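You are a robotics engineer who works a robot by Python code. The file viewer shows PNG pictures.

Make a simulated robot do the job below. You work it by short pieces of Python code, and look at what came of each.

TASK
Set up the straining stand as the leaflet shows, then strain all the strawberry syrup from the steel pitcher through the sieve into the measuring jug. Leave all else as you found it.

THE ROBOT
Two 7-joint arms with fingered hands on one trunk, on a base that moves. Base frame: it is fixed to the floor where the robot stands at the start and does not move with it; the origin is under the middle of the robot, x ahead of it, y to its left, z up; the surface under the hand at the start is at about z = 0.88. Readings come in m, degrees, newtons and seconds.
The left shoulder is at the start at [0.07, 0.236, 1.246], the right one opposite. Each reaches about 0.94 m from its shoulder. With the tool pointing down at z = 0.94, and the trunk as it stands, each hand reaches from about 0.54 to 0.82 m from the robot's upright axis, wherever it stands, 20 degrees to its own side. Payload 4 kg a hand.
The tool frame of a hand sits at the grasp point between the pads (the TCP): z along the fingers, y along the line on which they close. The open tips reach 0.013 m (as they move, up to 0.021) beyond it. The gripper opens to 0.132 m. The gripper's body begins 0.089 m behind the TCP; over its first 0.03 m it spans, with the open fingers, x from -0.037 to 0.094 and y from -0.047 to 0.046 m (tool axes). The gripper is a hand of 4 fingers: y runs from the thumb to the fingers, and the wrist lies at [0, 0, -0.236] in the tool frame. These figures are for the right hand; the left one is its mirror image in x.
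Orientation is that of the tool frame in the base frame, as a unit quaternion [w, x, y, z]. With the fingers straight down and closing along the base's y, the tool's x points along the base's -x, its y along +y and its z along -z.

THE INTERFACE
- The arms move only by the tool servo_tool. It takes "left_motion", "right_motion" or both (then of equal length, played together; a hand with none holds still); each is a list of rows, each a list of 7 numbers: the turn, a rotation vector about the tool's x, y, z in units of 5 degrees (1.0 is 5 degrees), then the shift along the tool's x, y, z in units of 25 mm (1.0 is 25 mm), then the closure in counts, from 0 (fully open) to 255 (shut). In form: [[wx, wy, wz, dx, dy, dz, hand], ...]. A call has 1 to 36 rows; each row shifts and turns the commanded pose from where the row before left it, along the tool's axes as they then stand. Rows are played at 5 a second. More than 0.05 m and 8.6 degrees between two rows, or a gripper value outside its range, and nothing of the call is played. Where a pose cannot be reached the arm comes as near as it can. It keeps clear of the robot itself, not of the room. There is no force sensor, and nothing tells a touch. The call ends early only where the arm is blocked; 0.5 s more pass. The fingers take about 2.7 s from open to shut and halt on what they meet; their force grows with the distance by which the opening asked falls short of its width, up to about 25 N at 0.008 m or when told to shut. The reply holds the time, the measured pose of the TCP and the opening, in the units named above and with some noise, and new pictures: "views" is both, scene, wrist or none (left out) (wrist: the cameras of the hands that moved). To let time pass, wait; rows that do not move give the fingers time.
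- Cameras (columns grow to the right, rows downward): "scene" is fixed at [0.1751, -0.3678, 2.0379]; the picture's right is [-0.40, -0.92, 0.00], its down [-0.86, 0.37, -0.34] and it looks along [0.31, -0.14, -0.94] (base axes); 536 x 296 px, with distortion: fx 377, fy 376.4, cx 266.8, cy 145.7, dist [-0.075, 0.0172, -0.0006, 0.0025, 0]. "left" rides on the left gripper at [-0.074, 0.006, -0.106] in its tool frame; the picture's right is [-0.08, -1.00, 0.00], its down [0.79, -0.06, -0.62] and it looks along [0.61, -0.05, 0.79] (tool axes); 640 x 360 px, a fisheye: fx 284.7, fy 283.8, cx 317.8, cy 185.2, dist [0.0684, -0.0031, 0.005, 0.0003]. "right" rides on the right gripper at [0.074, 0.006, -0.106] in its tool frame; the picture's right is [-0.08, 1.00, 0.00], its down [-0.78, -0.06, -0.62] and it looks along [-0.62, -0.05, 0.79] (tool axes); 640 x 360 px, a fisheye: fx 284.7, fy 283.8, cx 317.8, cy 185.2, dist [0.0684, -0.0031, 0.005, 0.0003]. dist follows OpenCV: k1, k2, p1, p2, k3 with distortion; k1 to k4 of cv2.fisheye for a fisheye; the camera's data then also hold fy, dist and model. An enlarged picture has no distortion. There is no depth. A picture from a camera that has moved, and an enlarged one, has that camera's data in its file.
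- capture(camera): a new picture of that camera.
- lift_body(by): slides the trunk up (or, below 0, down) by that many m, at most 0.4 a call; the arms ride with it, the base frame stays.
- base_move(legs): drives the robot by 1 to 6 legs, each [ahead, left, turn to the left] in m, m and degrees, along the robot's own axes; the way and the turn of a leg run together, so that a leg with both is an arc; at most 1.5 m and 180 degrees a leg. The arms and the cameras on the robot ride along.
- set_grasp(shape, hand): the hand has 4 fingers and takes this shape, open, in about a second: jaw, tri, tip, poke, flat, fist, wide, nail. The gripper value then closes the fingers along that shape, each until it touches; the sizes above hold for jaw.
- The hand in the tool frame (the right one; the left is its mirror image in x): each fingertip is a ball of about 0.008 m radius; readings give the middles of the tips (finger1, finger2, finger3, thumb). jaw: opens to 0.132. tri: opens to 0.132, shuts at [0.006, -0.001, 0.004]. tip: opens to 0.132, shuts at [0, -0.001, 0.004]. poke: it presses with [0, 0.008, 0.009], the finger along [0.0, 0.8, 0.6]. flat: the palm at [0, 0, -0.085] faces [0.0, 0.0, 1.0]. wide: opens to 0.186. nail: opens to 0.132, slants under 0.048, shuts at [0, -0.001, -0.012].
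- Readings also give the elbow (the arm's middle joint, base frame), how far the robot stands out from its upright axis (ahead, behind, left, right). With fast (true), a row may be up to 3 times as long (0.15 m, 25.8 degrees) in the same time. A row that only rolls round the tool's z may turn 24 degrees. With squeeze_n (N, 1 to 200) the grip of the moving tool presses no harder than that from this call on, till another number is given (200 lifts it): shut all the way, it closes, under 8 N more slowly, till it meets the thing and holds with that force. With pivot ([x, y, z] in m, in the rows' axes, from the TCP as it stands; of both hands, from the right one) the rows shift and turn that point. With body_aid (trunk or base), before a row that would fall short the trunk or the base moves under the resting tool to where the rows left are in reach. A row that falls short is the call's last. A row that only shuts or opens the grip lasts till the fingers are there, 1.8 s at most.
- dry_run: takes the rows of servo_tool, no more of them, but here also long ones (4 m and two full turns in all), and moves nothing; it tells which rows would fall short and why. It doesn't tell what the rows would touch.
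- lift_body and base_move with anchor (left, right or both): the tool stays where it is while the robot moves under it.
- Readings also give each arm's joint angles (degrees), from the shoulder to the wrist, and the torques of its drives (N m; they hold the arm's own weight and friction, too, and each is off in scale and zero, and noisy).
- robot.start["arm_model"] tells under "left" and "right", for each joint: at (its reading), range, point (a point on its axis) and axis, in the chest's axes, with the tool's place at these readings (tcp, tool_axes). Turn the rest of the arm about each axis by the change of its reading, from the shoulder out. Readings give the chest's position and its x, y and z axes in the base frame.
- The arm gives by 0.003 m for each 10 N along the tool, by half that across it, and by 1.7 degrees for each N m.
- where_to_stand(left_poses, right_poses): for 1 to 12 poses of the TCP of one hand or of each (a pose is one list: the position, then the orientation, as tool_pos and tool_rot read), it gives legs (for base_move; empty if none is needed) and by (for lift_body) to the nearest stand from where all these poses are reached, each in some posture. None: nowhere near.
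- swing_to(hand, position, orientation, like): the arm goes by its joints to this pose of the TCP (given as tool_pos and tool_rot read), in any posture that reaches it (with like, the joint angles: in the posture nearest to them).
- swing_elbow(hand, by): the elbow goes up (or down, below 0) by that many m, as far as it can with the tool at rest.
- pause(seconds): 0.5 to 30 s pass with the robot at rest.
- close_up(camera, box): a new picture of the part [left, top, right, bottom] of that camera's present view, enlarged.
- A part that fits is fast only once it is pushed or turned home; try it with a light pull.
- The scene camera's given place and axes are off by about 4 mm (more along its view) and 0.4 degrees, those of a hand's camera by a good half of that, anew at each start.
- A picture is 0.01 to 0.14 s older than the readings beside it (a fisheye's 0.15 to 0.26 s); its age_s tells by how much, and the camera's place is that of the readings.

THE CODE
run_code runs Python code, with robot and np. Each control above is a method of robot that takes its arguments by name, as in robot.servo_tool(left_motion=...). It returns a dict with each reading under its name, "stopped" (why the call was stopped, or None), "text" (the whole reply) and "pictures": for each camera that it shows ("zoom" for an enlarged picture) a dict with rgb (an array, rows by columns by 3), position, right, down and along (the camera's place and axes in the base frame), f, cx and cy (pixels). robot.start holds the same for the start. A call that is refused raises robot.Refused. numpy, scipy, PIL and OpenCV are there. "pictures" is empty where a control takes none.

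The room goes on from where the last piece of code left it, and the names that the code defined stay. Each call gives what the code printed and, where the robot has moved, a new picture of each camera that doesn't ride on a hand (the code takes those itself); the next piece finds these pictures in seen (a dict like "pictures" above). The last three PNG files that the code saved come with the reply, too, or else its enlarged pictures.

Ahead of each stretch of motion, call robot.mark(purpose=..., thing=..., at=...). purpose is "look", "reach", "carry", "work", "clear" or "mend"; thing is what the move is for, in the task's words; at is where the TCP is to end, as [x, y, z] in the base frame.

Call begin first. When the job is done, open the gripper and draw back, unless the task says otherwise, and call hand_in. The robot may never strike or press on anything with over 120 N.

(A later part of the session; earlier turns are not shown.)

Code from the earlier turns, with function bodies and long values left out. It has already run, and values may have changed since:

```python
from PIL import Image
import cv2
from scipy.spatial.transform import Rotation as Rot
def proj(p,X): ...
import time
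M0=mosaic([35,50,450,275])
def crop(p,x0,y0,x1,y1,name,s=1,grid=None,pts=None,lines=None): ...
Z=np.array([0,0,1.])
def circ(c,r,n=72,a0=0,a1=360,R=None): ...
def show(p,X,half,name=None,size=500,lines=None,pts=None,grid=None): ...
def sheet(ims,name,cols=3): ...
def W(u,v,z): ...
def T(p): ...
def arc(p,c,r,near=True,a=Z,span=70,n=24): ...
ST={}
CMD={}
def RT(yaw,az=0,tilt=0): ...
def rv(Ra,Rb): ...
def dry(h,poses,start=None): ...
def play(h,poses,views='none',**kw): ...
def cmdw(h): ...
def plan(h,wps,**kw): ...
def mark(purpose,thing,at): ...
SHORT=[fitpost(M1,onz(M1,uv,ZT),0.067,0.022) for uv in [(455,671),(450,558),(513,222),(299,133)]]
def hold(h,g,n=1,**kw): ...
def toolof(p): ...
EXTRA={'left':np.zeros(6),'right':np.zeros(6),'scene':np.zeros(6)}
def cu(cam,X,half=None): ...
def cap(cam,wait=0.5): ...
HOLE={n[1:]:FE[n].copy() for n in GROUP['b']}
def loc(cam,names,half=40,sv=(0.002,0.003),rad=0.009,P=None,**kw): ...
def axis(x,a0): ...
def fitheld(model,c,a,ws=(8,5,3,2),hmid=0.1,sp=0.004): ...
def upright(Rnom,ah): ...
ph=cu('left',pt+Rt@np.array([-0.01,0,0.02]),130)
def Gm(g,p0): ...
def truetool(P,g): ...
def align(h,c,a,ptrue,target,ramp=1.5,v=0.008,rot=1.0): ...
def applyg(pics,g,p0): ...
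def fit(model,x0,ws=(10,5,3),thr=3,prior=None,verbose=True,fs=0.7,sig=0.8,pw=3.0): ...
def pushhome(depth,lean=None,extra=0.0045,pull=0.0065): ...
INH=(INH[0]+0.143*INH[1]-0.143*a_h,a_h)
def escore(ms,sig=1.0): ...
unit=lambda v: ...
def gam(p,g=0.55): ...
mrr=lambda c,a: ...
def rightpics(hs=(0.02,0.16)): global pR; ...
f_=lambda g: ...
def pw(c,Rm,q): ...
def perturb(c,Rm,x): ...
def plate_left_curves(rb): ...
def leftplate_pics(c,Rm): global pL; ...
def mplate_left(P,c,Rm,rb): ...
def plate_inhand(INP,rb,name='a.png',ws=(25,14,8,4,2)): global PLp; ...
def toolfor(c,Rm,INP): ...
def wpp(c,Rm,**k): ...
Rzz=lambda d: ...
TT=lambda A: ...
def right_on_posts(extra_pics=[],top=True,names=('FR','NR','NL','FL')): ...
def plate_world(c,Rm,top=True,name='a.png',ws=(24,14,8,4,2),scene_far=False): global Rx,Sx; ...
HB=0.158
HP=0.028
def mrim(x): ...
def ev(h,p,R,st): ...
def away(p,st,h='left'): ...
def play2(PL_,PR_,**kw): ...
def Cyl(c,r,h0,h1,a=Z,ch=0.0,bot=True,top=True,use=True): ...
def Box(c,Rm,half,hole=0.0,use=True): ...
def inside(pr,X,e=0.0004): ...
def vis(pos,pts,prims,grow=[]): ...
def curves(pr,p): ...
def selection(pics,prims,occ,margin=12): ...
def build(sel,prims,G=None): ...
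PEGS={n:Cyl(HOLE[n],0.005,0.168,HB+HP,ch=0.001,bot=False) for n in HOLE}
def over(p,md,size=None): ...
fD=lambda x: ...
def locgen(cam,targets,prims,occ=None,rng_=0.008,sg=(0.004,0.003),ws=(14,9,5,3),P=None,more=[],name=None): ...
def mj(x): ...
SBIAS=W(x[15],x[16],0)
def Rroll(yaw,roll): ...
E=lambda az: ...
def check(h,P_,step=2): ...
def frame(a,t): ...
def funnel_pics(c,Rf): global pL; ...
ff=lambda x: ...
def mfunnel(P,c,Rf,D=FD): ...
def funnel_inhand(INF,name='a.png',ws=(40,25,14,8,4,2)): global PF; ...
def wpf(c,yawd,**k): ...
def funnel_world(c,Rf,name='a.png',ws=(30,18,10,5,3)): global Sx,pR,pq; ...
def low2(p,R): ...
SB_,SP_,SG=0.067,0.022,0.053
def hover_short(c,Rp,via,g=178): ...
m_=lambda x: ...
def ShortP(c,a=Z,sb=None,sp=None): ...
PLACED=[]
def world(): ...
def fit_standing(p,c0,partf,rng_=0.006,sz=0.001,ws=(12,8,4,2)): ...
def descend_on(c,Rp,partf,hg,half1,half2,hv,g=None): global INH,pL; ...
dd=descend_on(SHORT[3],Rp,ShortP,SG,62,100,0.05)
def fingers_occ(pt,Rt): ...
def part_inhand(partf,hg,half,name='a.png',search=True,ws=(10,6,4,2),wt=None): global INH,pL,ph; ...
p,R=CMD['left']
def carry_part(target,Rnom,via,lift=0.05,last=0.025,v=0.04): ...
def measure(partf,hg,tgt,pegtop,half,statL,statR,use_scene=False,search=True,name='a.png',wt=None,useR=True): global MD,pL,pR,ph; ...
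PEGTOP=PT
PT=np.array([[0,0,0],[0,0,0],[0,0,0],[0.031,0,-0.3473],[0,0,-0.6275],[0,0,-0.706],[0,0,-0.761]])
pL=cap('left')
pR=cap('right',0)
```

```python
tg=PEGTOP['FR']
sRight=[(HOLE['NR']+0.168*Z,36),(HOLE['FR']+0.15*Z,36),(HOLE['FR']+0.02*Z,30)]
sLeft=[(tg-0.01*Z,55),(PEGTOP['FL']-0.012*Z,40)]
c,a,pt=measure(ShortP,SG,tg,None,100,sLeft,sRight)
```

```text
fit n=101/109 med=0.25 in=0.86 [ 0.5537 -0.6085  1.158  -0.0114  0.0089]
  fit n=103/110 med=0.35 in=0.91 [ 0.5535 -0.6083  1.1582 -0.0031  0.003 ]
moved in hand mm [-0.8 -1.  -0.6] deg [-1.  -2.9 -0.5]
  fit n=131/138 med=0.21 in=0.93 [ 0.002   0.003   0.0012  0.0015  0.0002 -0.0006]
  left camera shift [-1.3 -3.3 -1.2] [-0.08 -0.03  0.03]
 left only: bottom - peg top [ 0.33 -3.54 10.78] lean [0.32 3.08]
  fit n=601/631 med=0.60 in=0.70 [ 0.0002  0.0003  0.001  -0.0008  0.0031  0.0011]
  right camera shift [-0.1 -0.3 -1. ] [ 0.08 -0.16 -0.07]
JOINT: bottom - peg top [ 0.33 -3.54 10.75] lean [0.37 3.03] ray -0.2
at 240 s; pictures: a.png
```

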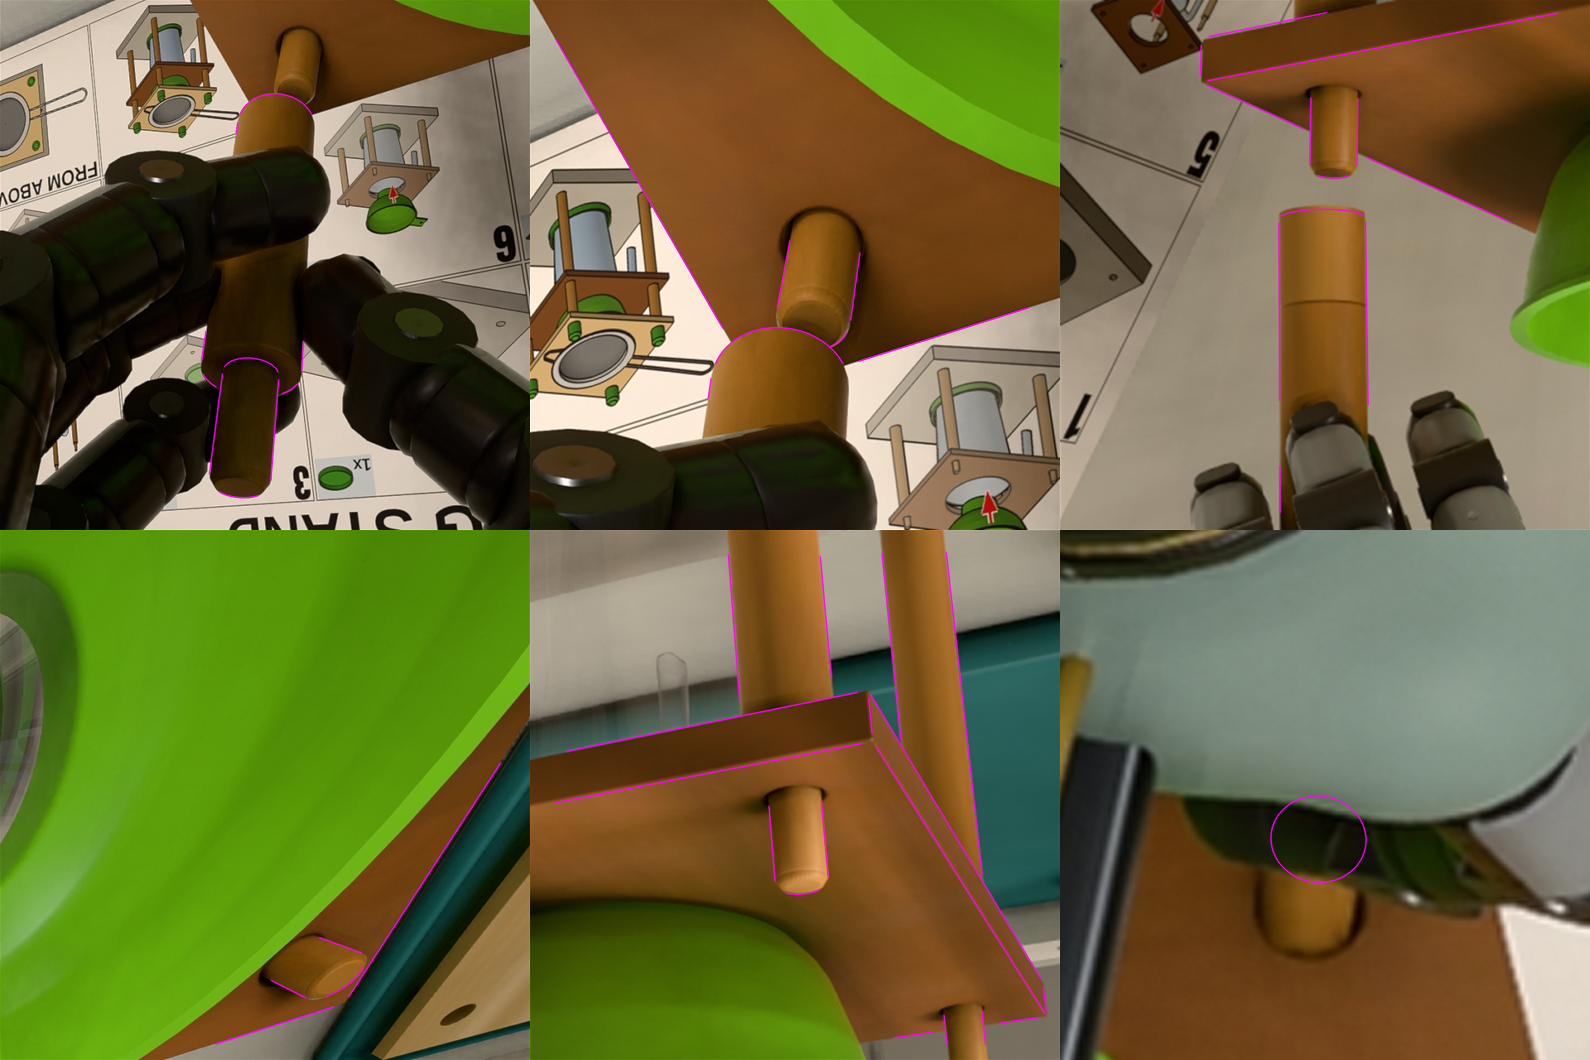

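```python
play('left',plan('left',[align('left',c,a,pt,tg+0.002*Z,v=0.006)]))
c,a,pt=measure(ShortP,SG,tg,None,100,sLeft,sRight,search=False)
```

```text
left t=241.2 T [ 0.6664 -0.4789  1.152 ] err mm [ 1.8 -3.5  2.2] deg [-0.12 -0.35  0.03] open 0.0045 q [100.8, 6.6, -108.0, 73.4, -62.9, 3.6, 49.7] chest z 1.4507 stopped None
  fit n=101/110 med=0.29 in=0.96 [ 0.5526 -0.6081  1.1485  0.      0.001 ]
  fit n=100/110 med=0.27 in=0.97 [ 0.5526 -0.6081  1.1485 -0.0002  0.0003]
moved in hand mm [-0.1  0.  -0.1] deg [-0.1 -0.  -0. ]
  fit n=107/110 med=0.23 in=0.90 [ 0.0021  0.0021 -0.0004  0.0017 -0.0004 -0.0008]
  left camera shift [-1.6 -2.5  0.4] [-0.1   0.    0.04]
 left only: bottom - peg top [-0.5  -0.28  2.54] lean [-0.14  0.38]
  fit n=591/617 med=0.66 in=0.67 [-0.0001  0.0003  0.0011 -0.0007  0.0028  0.0013]
  right camera shift [ 0.2 -0.3 -1.1] [ 0.07 -0.15 -0.07]
JOINT: bottom - peg top [-0.4  -0.26  2.46] lean [-0.08  0.31] ray -0.4
at 241 s; pictures: scene, a.png
```

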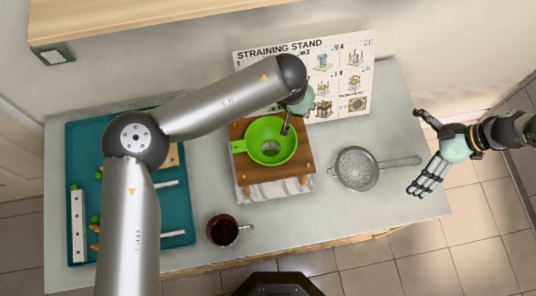

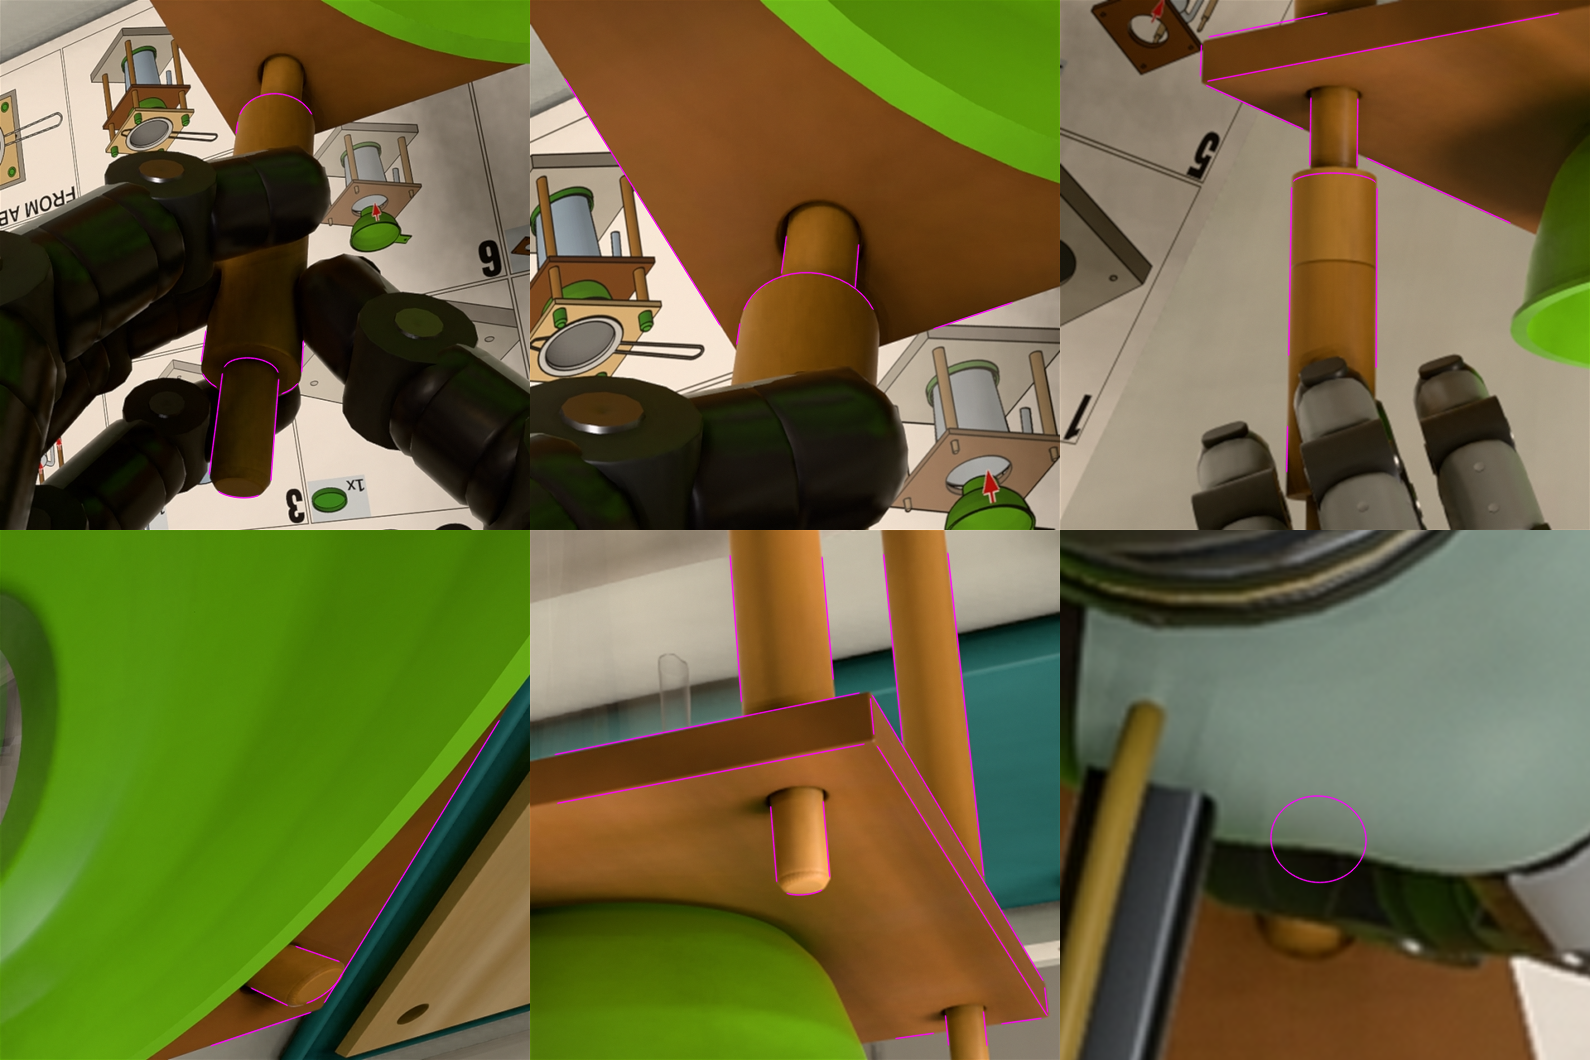

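```python
mark('work','short post',cmdw('left')[0]-0.02*Z)
play('left',plan('left',[dict(d=W(0.0003,0.0002,-0.0065),v=0.003)]))
c,a,pt=measure(ShortP,SG,tg,None,100,sLeft,sRight,search=False)
```

```text
left t=242.2 T [ 0.6653 -0.4789  1.1458] err mm [ 0.4 -3.7  2.5] deg [-0.22 -0.22  0.  ] open 0.0045 q [100.2, 6.6, -108.2, 73.4, -62.4, 3.1, 49.7] chest z 1.4507 stopped None
  fit n=102/111 med=0.31 in=0.93 [ 0.552  -0.6077  1.1424  0.0021  0.0038]
  fit n=102/111 med=0.32 in=0.93 [ 0.5519 -0.6077  1.1424 -0.0002  0.0001]
moved in hand mm [-0. -0. -0.] deg [-0.1 -0.2 -0. ]
  fit n=82/86 med=0.11 in=0.88 [ 0.0009  0.0018 -0.0014  0.0005  0.      0.0002]
  left camera shift [-0.5 -2.   1.4] [-0.03 -0.01 -0.01]
 left only: bottom - peg top [-0.2   0.39 -2.63] lean [-0.07  0.57]
  fit n=583/610 med=0.68 in=0.65 [-0.      0.0001  0.0011 -0.0008  0.0029  0.0014]
  right camera shift [ 0.  -0.1 -1.1] [ 0.08 -0.15 -0.08]
JOINT: bottom - peg top [-0.22  0.44 -3.45] lean [-0.07  0.36] ray -0.4
at 242 s; pictures: scene, a.png
```

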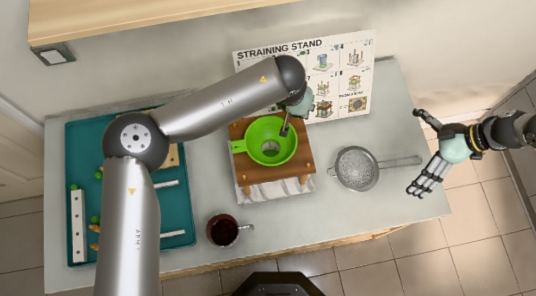

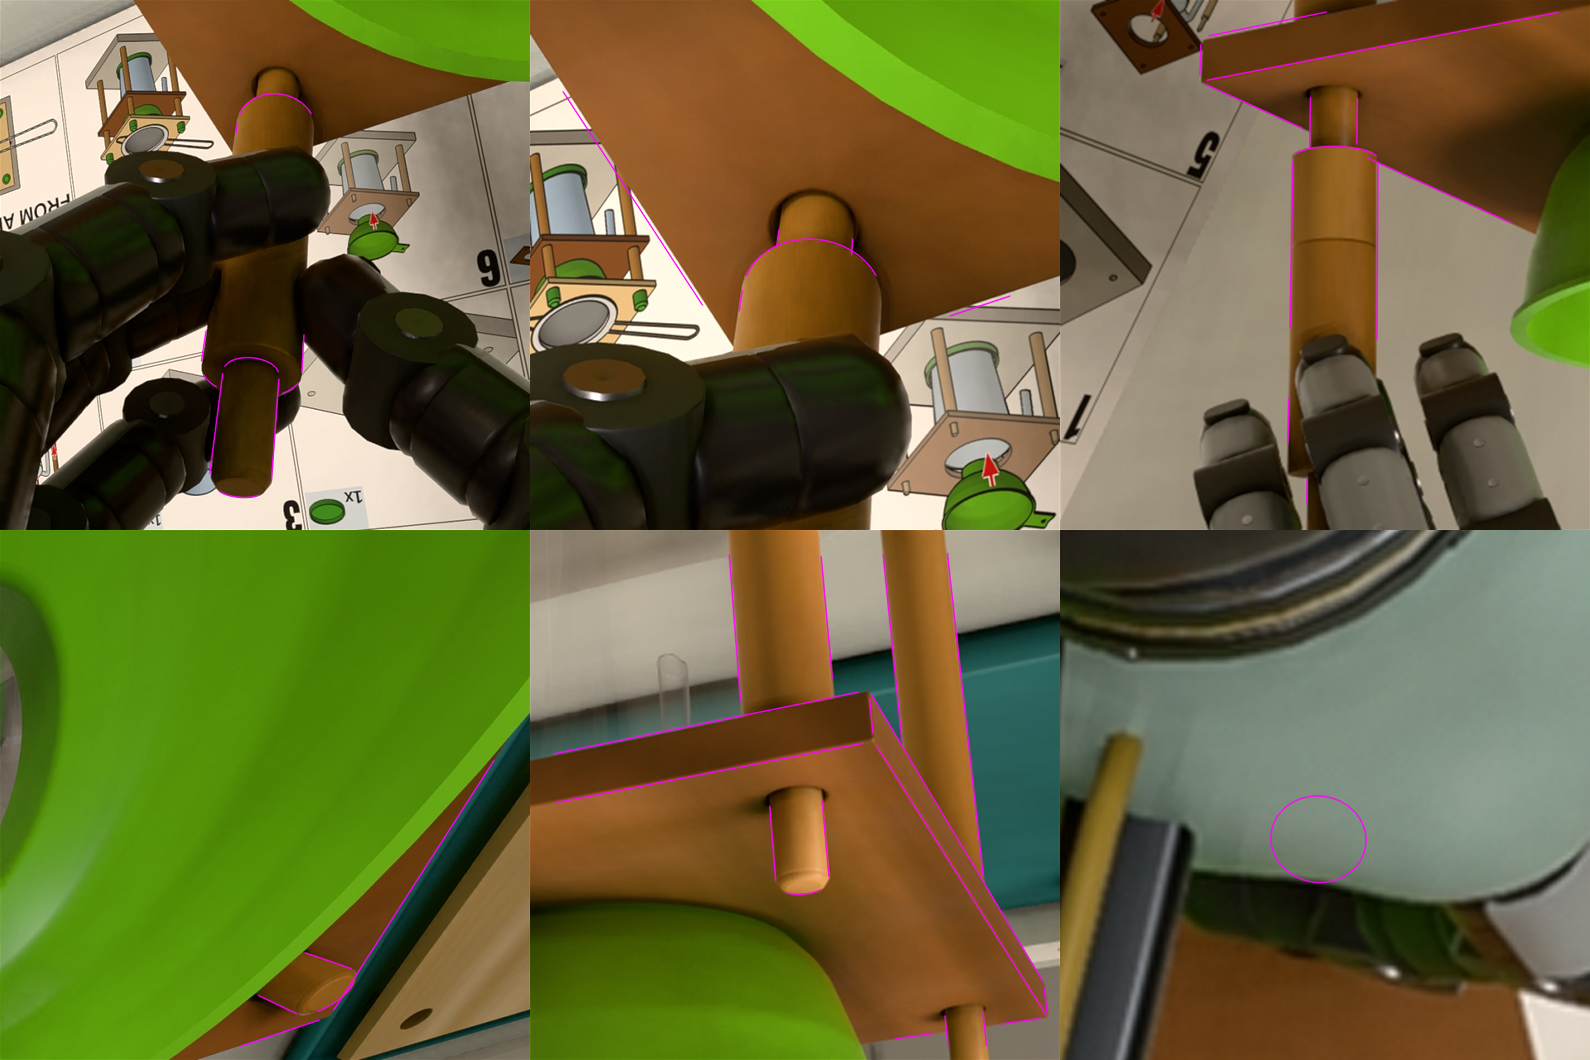

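```python
def seated(n,z0,r=0.009,name='a.png',half=22):
    global pL
    time.sleep(0.4); _,pics,ex,_,_=locgen('right',sRight,world(),rng_=0.003,more=[(HOLE[n]+(z0+0.01)*Z,half)]); pL=cap('left',0); c0=HOLE[n]+z0*Z
    sheet([crop(gam(ex[0],0.7),0,0,640,640,None,1,lines=[arc(ex[0],c0,r,True,Z,90)]),crop(gam(pL,0.7),180,20,460,300,None,640/280)],name,2)
pushhome(0.0145,a); seated('FR',0.168)
```

```text
left t=243.7 T [ 0.6665 -0.4805  1.1312] err mm [ 1.4 -4.7  6.9] deg [-0.25 -0.45  0.02] open 0.0053 q [98.6, 6.2, -108.8, 72.4, -61.3, 2.1, 49.1] chest z 1.4512 stopped None
 push torque [-5.9 -0.2 -1.9  0.4 -0.5  0.5 -0. ] [[-0.0235, -0.0018, 0.002], [-0.0004, 0.0143, 0.005], [0.0232, -0.0016, 0.0021], [-0.0007, -0.015, 0.0036]]
left t=245.0 T [ 0.6661 -0.4796  1.1338] err mm [ 1.  -3.8  3. ] deg [-0.11 -0.24  0.02] open 0.005 q [99.9, 6.0, -110.1, 73.1, -60.6, 3.4, 50.2] chest z 1.45 stopped None
 pull torque [ 0.8  0.   0.6  0.1 -0.1  0.2 -0.1]
  fit n=581/631 med=0.71 in=0.63 [ 0.0002  0.0004  0.0011 -0.001   0.0023  0.0016]
  right camera shift [-0.1 -0.4 -1.1] [ 0.09 -0.12 -0.09]
at 245 s; pictures: scene, a.png
```

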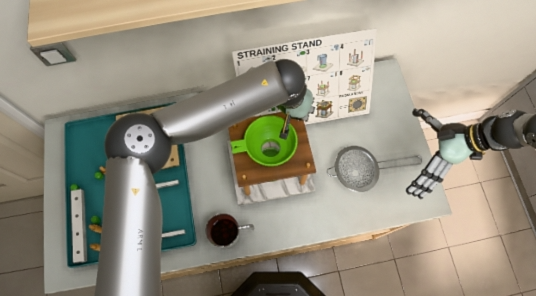

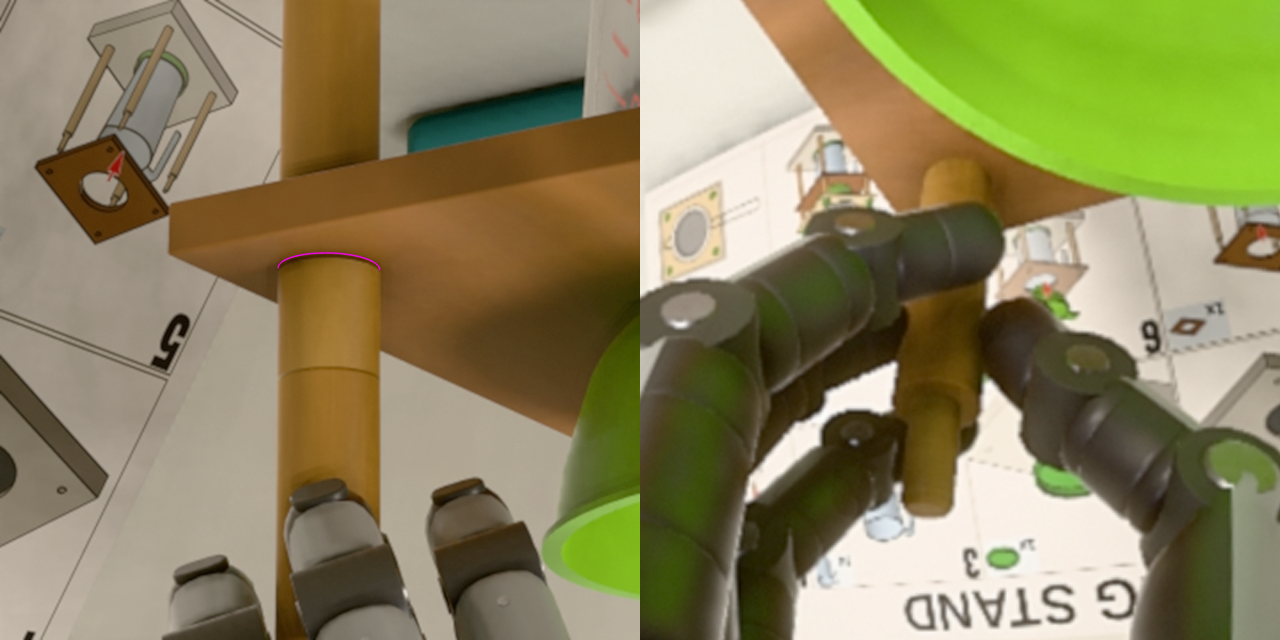

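```python
tq=np.array(ST['left_joint torques']); play('left',plan('left',[dict(d=0.003*Z,v=0.002)])); print((np.array(ST['left_joint torques'])-tq).round(1)); seated('FR',0.168)
```

```text
left t=245.7 T [ 0.6661 -0.4815  1.1367] err mm [ 1.  -5.7  2.9] deg [-0.11 -0.24  0.02] open 0.005 q [100.1, 6.1, -109.9, 73.2, -60.9, 3.5, 50.2] chest z 1.45 stopped None
[ 0.2  0.  -0.5 -0.4 -0.  -0.   0. ]
  fit n=574/631 med=0.66 in=0.65 [ 0.0002  0.0001  0.0009 -0.0009  0.0025  0.0016]
  right camera shift [-0.2 -0.2 -0.9] [ 0.08 -0.13 -0.09]
at 246 s; pictures: scene, a.png
```

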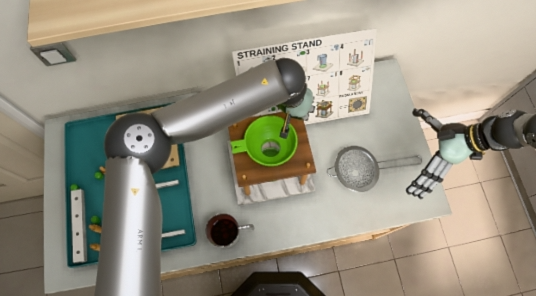

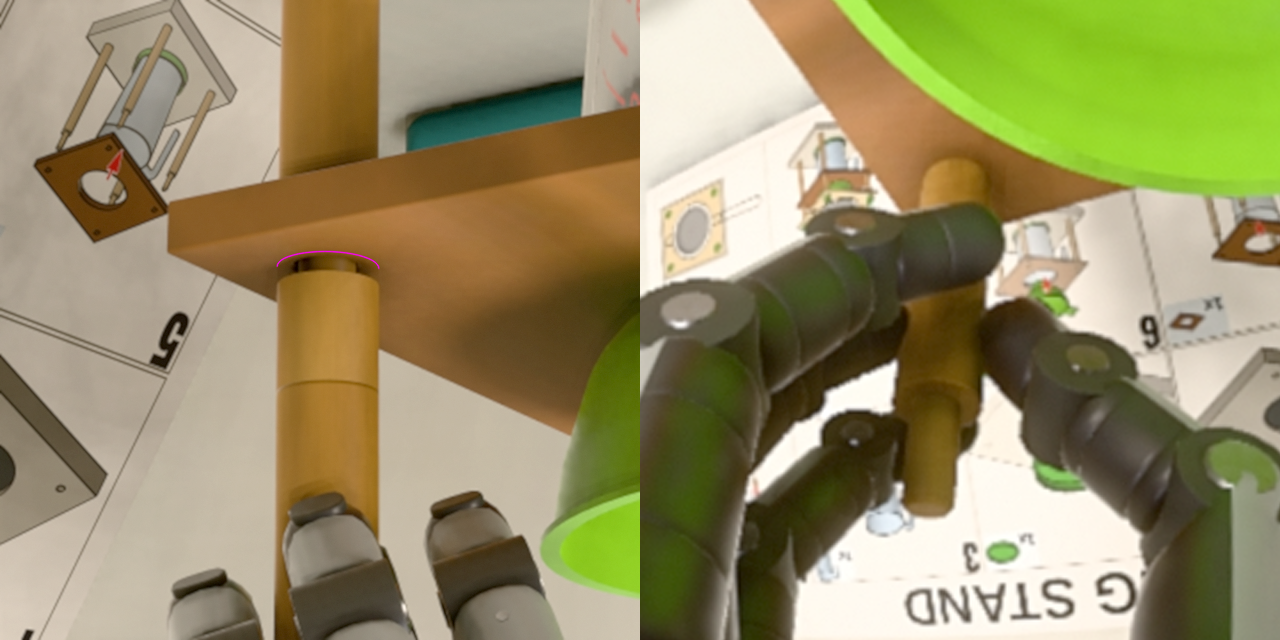

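```python
def leaf(fu,fv): # fu: 0 bottom .. 1 top; fv: 0 left .. 1 right
    return W(0.713+fu*0.147,-0.337-fv*0.421,0.885+fu*0.262)
ims=[]
for fu,fv in ((0.72,0.87),(0.44,0.62),(0.44,0.87),(0.16,0.62)):
    for cam,h in (('right',28),):
        ims.append(np.ascontiguousarray(cu(cam,leaf(fu,fv),h)['rgb'][::-1,::-1]))
sheet(ims,'a.png',2)
sheet([cv2.resize(cu('scene',leaf(fu,fv))['rgb'],None,fx=1.4,fy=1.4,interpolation=cv2.INTER_CUBIC) for fu,fv in ((0.72,0.87),(0.44,0.87),(0.16,0.62),(0.16,0.87))],'b.png',2)
Image.fromarray(M0['rgb'][max(0,int(proj(M0,leaf(1,0.5))[0][1])-60):int(proj(M0,leaf(0,0.3))[0][1])+40,int(proj(M0,leaf(1,0))[0][0])-20:int(proj(M0,leaf(1,1))[0][0])+20]).resize((1500,1050),Image.BICUBIC).save('c.png')
```

```text
at 246 s; pictures: a.png, b.png, c.png
```

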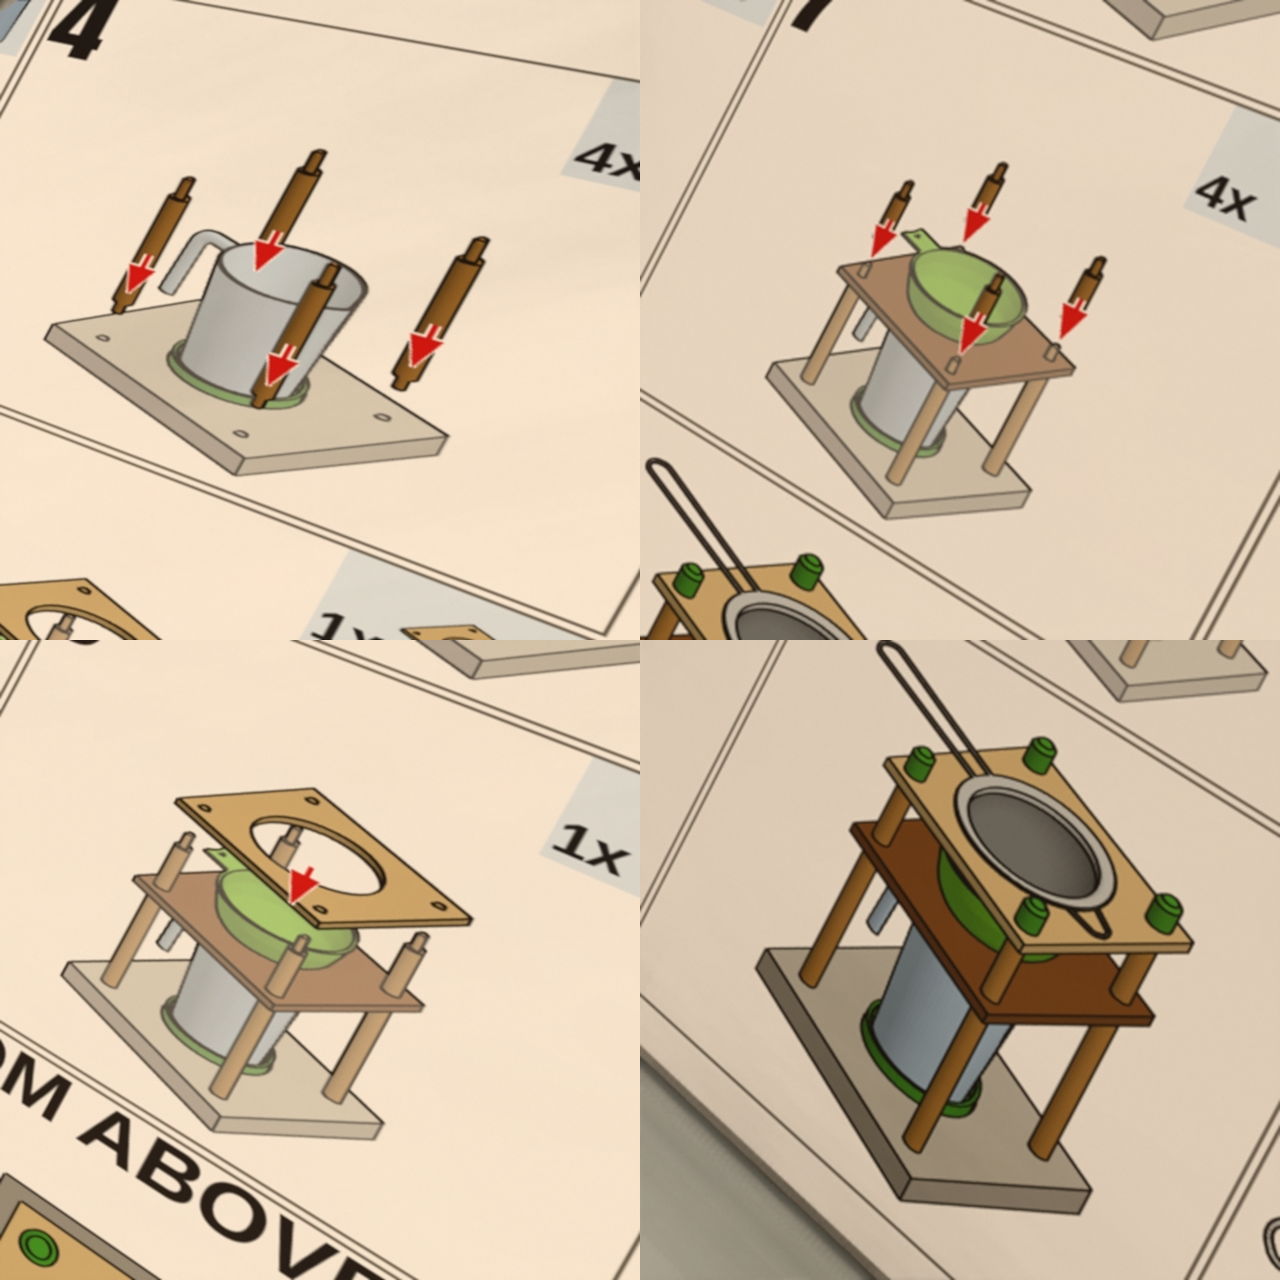

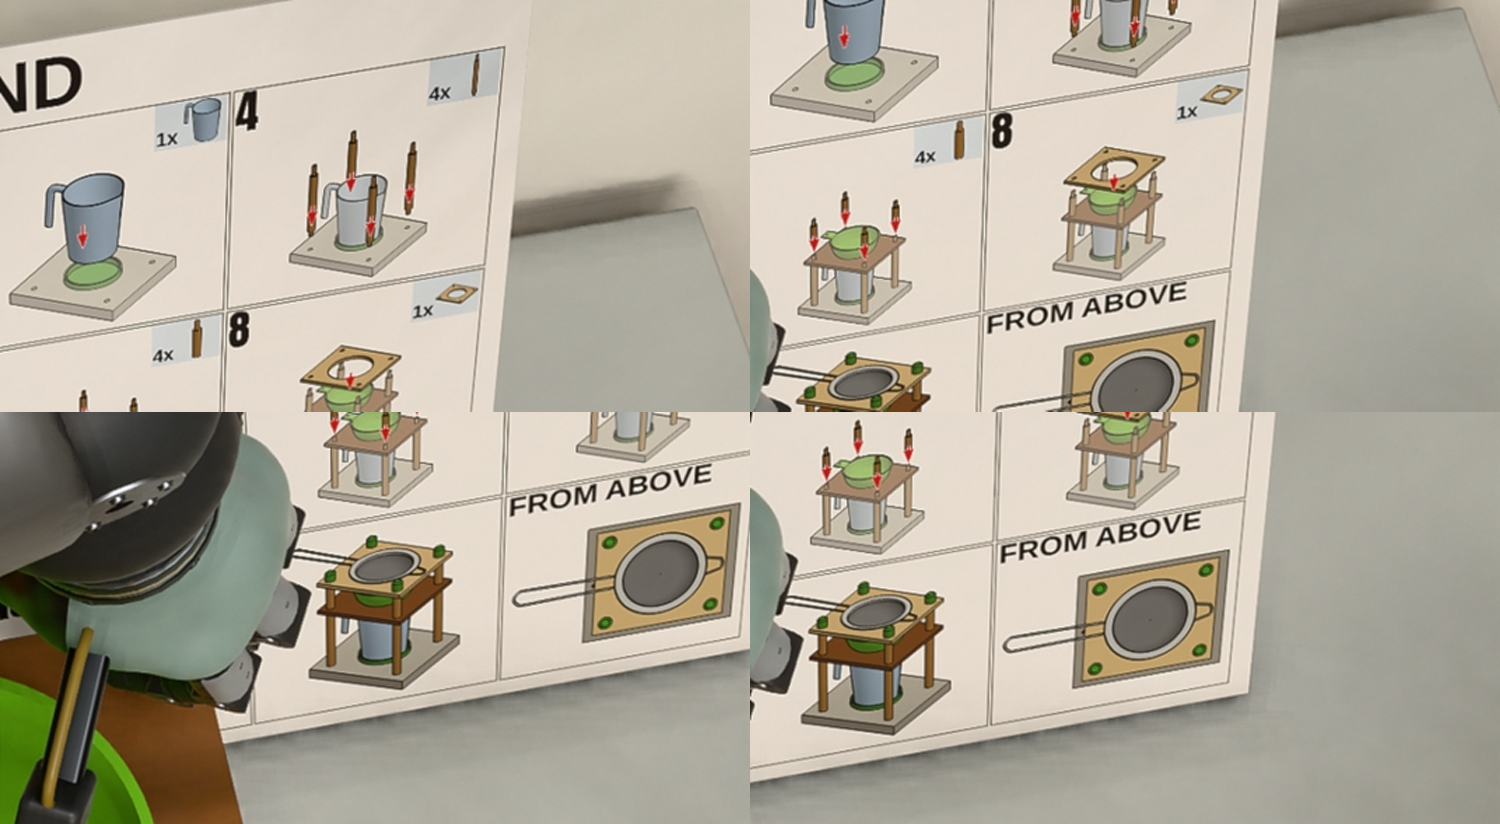

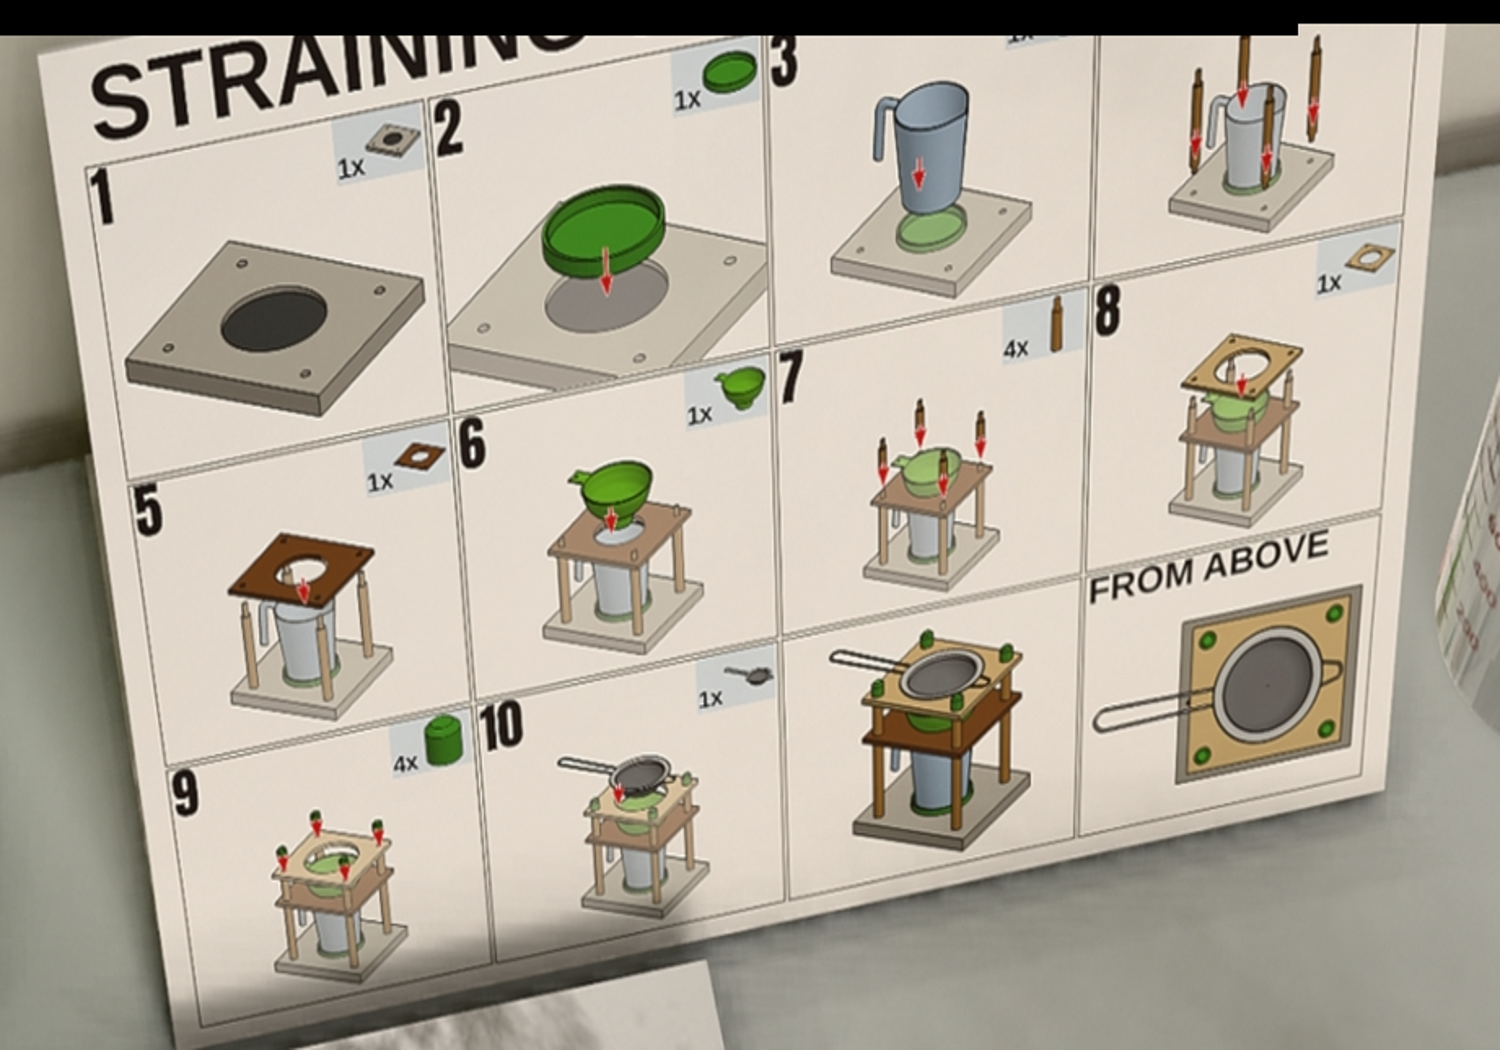

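```python
tq=np.array(ST['left_joint torques'])
play('left',plan('left',[dict(d=-0.0145*Z,v=0.004)]),squeeze_n=24); print((np.array(ST['left_joint torques'])-tq).round(1),ST['left_fingertips']); seated('FR',0.168,name='b.png')
c,a=part_inhand(ShortP,SG,100,name=None,search=False)
```

```text
left t=247.1 T [ 0.6661 -0.4797  1.1305] err mm [ 1.  -3.9 11.2] deg [-0.16 -0.46  0.14] open 0.0037 q [99.3, 5.7, -110.2, 72.1, -60.4, 3.3, 49.7] chest z 1.4502 stopped None
[-12.1  -0.4  -3.5   1.4  -0.2   0.7  -0.1] [[-0.0231, -0.0071, -0.0012], [0.0006, 0.0162, 0.0063], [0.0229, -0.0069, -0.001], [0.0002, -0.0128, 0.0031]]
  fit n=567/631 med=0.70 in=0.65 [ 0.0002 -0.0017 -0.0001  0.0004  0.0014 -0.0003]
  right camera shift [-0.6  1.6  0.1] [-0.   -0.08  0.02]
  fit n=110/118 med=0.28 in=0.92 [ 0.5529 -0.6083  1.1278 -0.0124 -0.0308]
  fit n=111/120 med=0.25 in=0.91 [ 0.5528 -0.6082  1.1279 -0.0017  0.0018]
moved in hand mm [ 0.6  1.5 -1.8] deg [0.5 1.8 0.3]
at 247 s; pictures: scene, b.png
```

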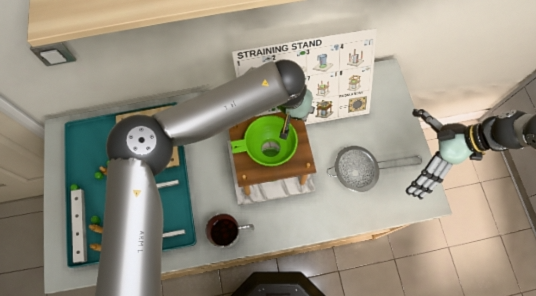

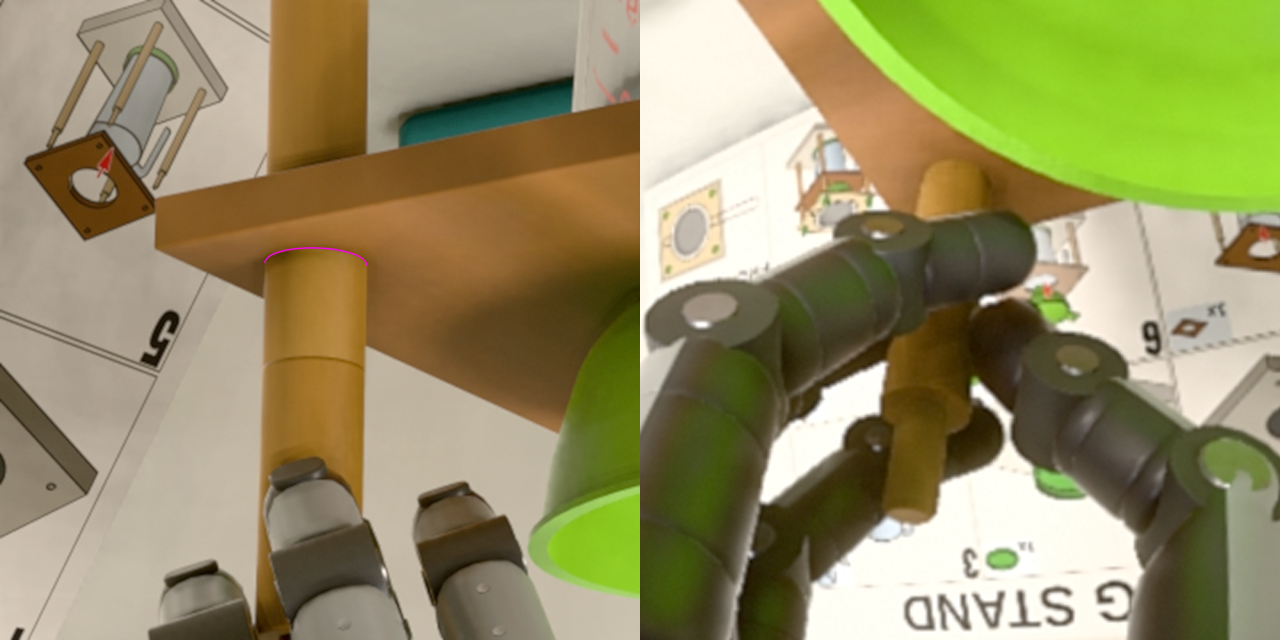

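```python
play('left',plan('left',[dict(d=0.0128*Z,v=0.004)]),squeeze_n=14); print((np.array(ST['left_joint torques'])-tq).round(1),ST['left_fingertips']); seated('FR',0.168,name='b.png')
c,a=part_inhand(ShortP,SG,100,name=None,search=False); print(np.degrees(T(a)[:2]))
```

```text
left t=248.5 T [ 0.6646 -0.4801  1.1348] err mm [-0.4 -4.2  2.7] deg [ 0.19 -0.06 -0.18] open 0.003 q [99.9, 5.7, -109.8, 72.5, -61.3, 3.6, 49.9] chest z 1.4493 stopped None
[-1.  -0.   0.2  0.2  0.1  0.1  0. ] [[-0.0229, -0.004, 0.0018], [0.0002, 0.0154, 0.0066], [0.0233, -0.0031, 0.0023], [-0.0003, -0.0139, 0.0026]]
  fit n=564/631 med=0.78 in=0.62 [-0.0002 -0.0008  0.0008 -0.0008  0.001  -0.0003]
  right camera shift [ 0.   0.8 -0.8] [ 0.06 -0.05  0.02]
  fit n=104/115 med=0.32 in=0.91 [ 0.5514 -0.6081  1.1349  0.0028  0.018 ]
  fit n=104/115 med=0.34 in=0.90 [ 0.5514 -0.6081  1.1349 -0.0001  0.0001]
moved in hand mm [ 0.1 -0.5 -0.2] deg [-0.5 -0.9 -0.2]
[-0.3366 -0.5196]
at 249 s; pictures: scene, b.png
```

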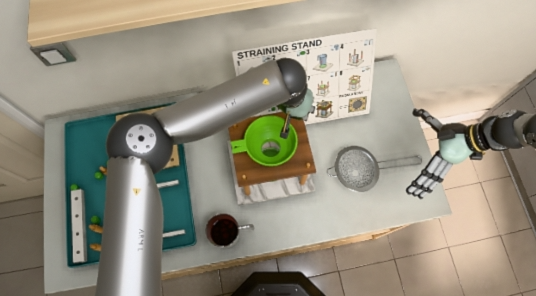

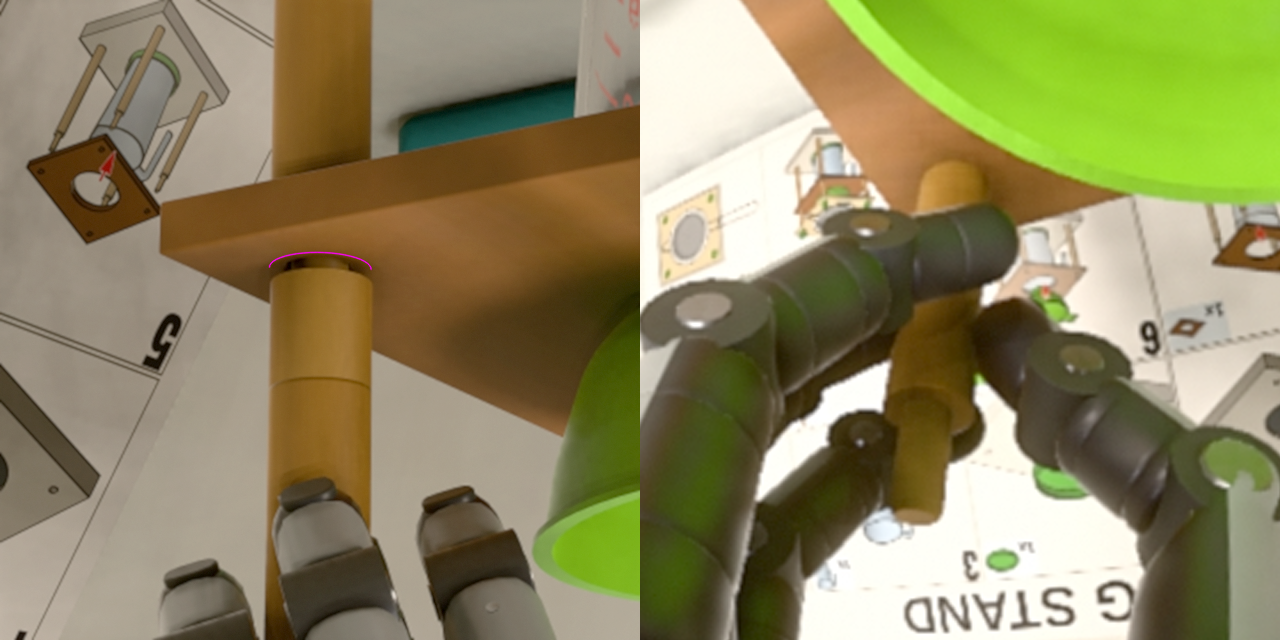

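```python
def letgo(down,up,g=185,v=0.025,thing='short post'):
    p,R=CMD['left']; mark('clear',thing,cmdw('left')[0]+(up-down)*Z); p1=p-down*Z
    pre=[(p-down*f*Z,R,255) for f in (0.5,1,1)] if down>0 else []
    play('left',pre+[(p1,R,225),(p1,R,g)]+plan('left',[dict(d=up*Z,v=v)],start=(p1,R),g0=g))
letgo(0.0042,0.058)
PLACED+=ShortP(HOLE['FR']+0.168*Z); PEGS['FR']['use']=False
Rp=RT(180,0,14)
P_,gp=hover_short(SHORT[2],Rp,[dict(p=W(0.62,-0.36,1.195),R=RT(155,335,15),g=178,b=0.06),dict(p=W(0.61,-0.10,1.13),R=RT(170,350,14),b=0.1)])
check('left',P_); r=dry('left',P_)
mark('reach','short post',gp)
if 'every row' in r['text']:
    play('left',P_); EXTRA['left']=np.zeros(6)
    pL=loc('left',['lNL','lFL','lNR','lFR']); dd=descend_on(SHORT[2]-0.0008*Z,Rp,ShortP,SG,62,100,0.05)
```

```text
left t=252.4 T [ 0.6664 -0.4787  1.1885] err mm [ 1.3 -2.8  2.6] deg [ 0.19 -0.06 -0.18] open 0.0352 q [104.3, 6.4, -106.7, 73.2, -65.9, 6.7, 49.9] chest z 1.4493 stopped None
[(27, 61), (26, 81), (23, 93), (23, 95), (21, 99), (20, 104), (22, 117), (26, 144), (30, 182), (33, 195), (33, 195)]
every row is in reach
left t=257.3 T [0.6528 0.105  0.9984] err mm [-0.5 -4.4  1.9] deg [-0.12 -0.11  0.  ] open 0.0386 q [95.7, 68.9, -126.3, 84.2, -46.6, -1.2, 26.6] chest z 1.4478 stopped None
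  lNL [0. 2.] 0.0118 0.36 ok
  lFL [-9.4 -5.1] 0.0115 0.03 skip
  lNR [-0.1  1.4] 0.0119 0.47 ok
  lFR [-14.9  14.7] 0.0131 0.01 skip
 loc left 2 [-2.1 -0.5  0.7  0.1 -0.  -0.6] cost 1.4
  fit n=195/202 med=0.33 in=0.92 [ 0.0009  0.0004 -0.0003]
seen [ 0.8  0.6 -0.3]
 trust [ 1.  -1.6  0.7] [-0.11 -0.   -0.03]
left t=258.8 T [0.6546 0.1074 0.942 ] err mm [ 0.5 -2.5  0.5] deg [-0.12 -0.11  0.  ] open 0.0386 q [84.9, 64.5, -124.8, 77.1, -38.1, -0.2, 26.3] chest z 1.4541 stopped None
  fit n=182/196 med=0.21 in=0.88 [-0.0004 -0.0005 -0.0031]
off at the bottom [-0.2 -0.6 -3.1]
at 259 s; pictures: scene, a.png
```

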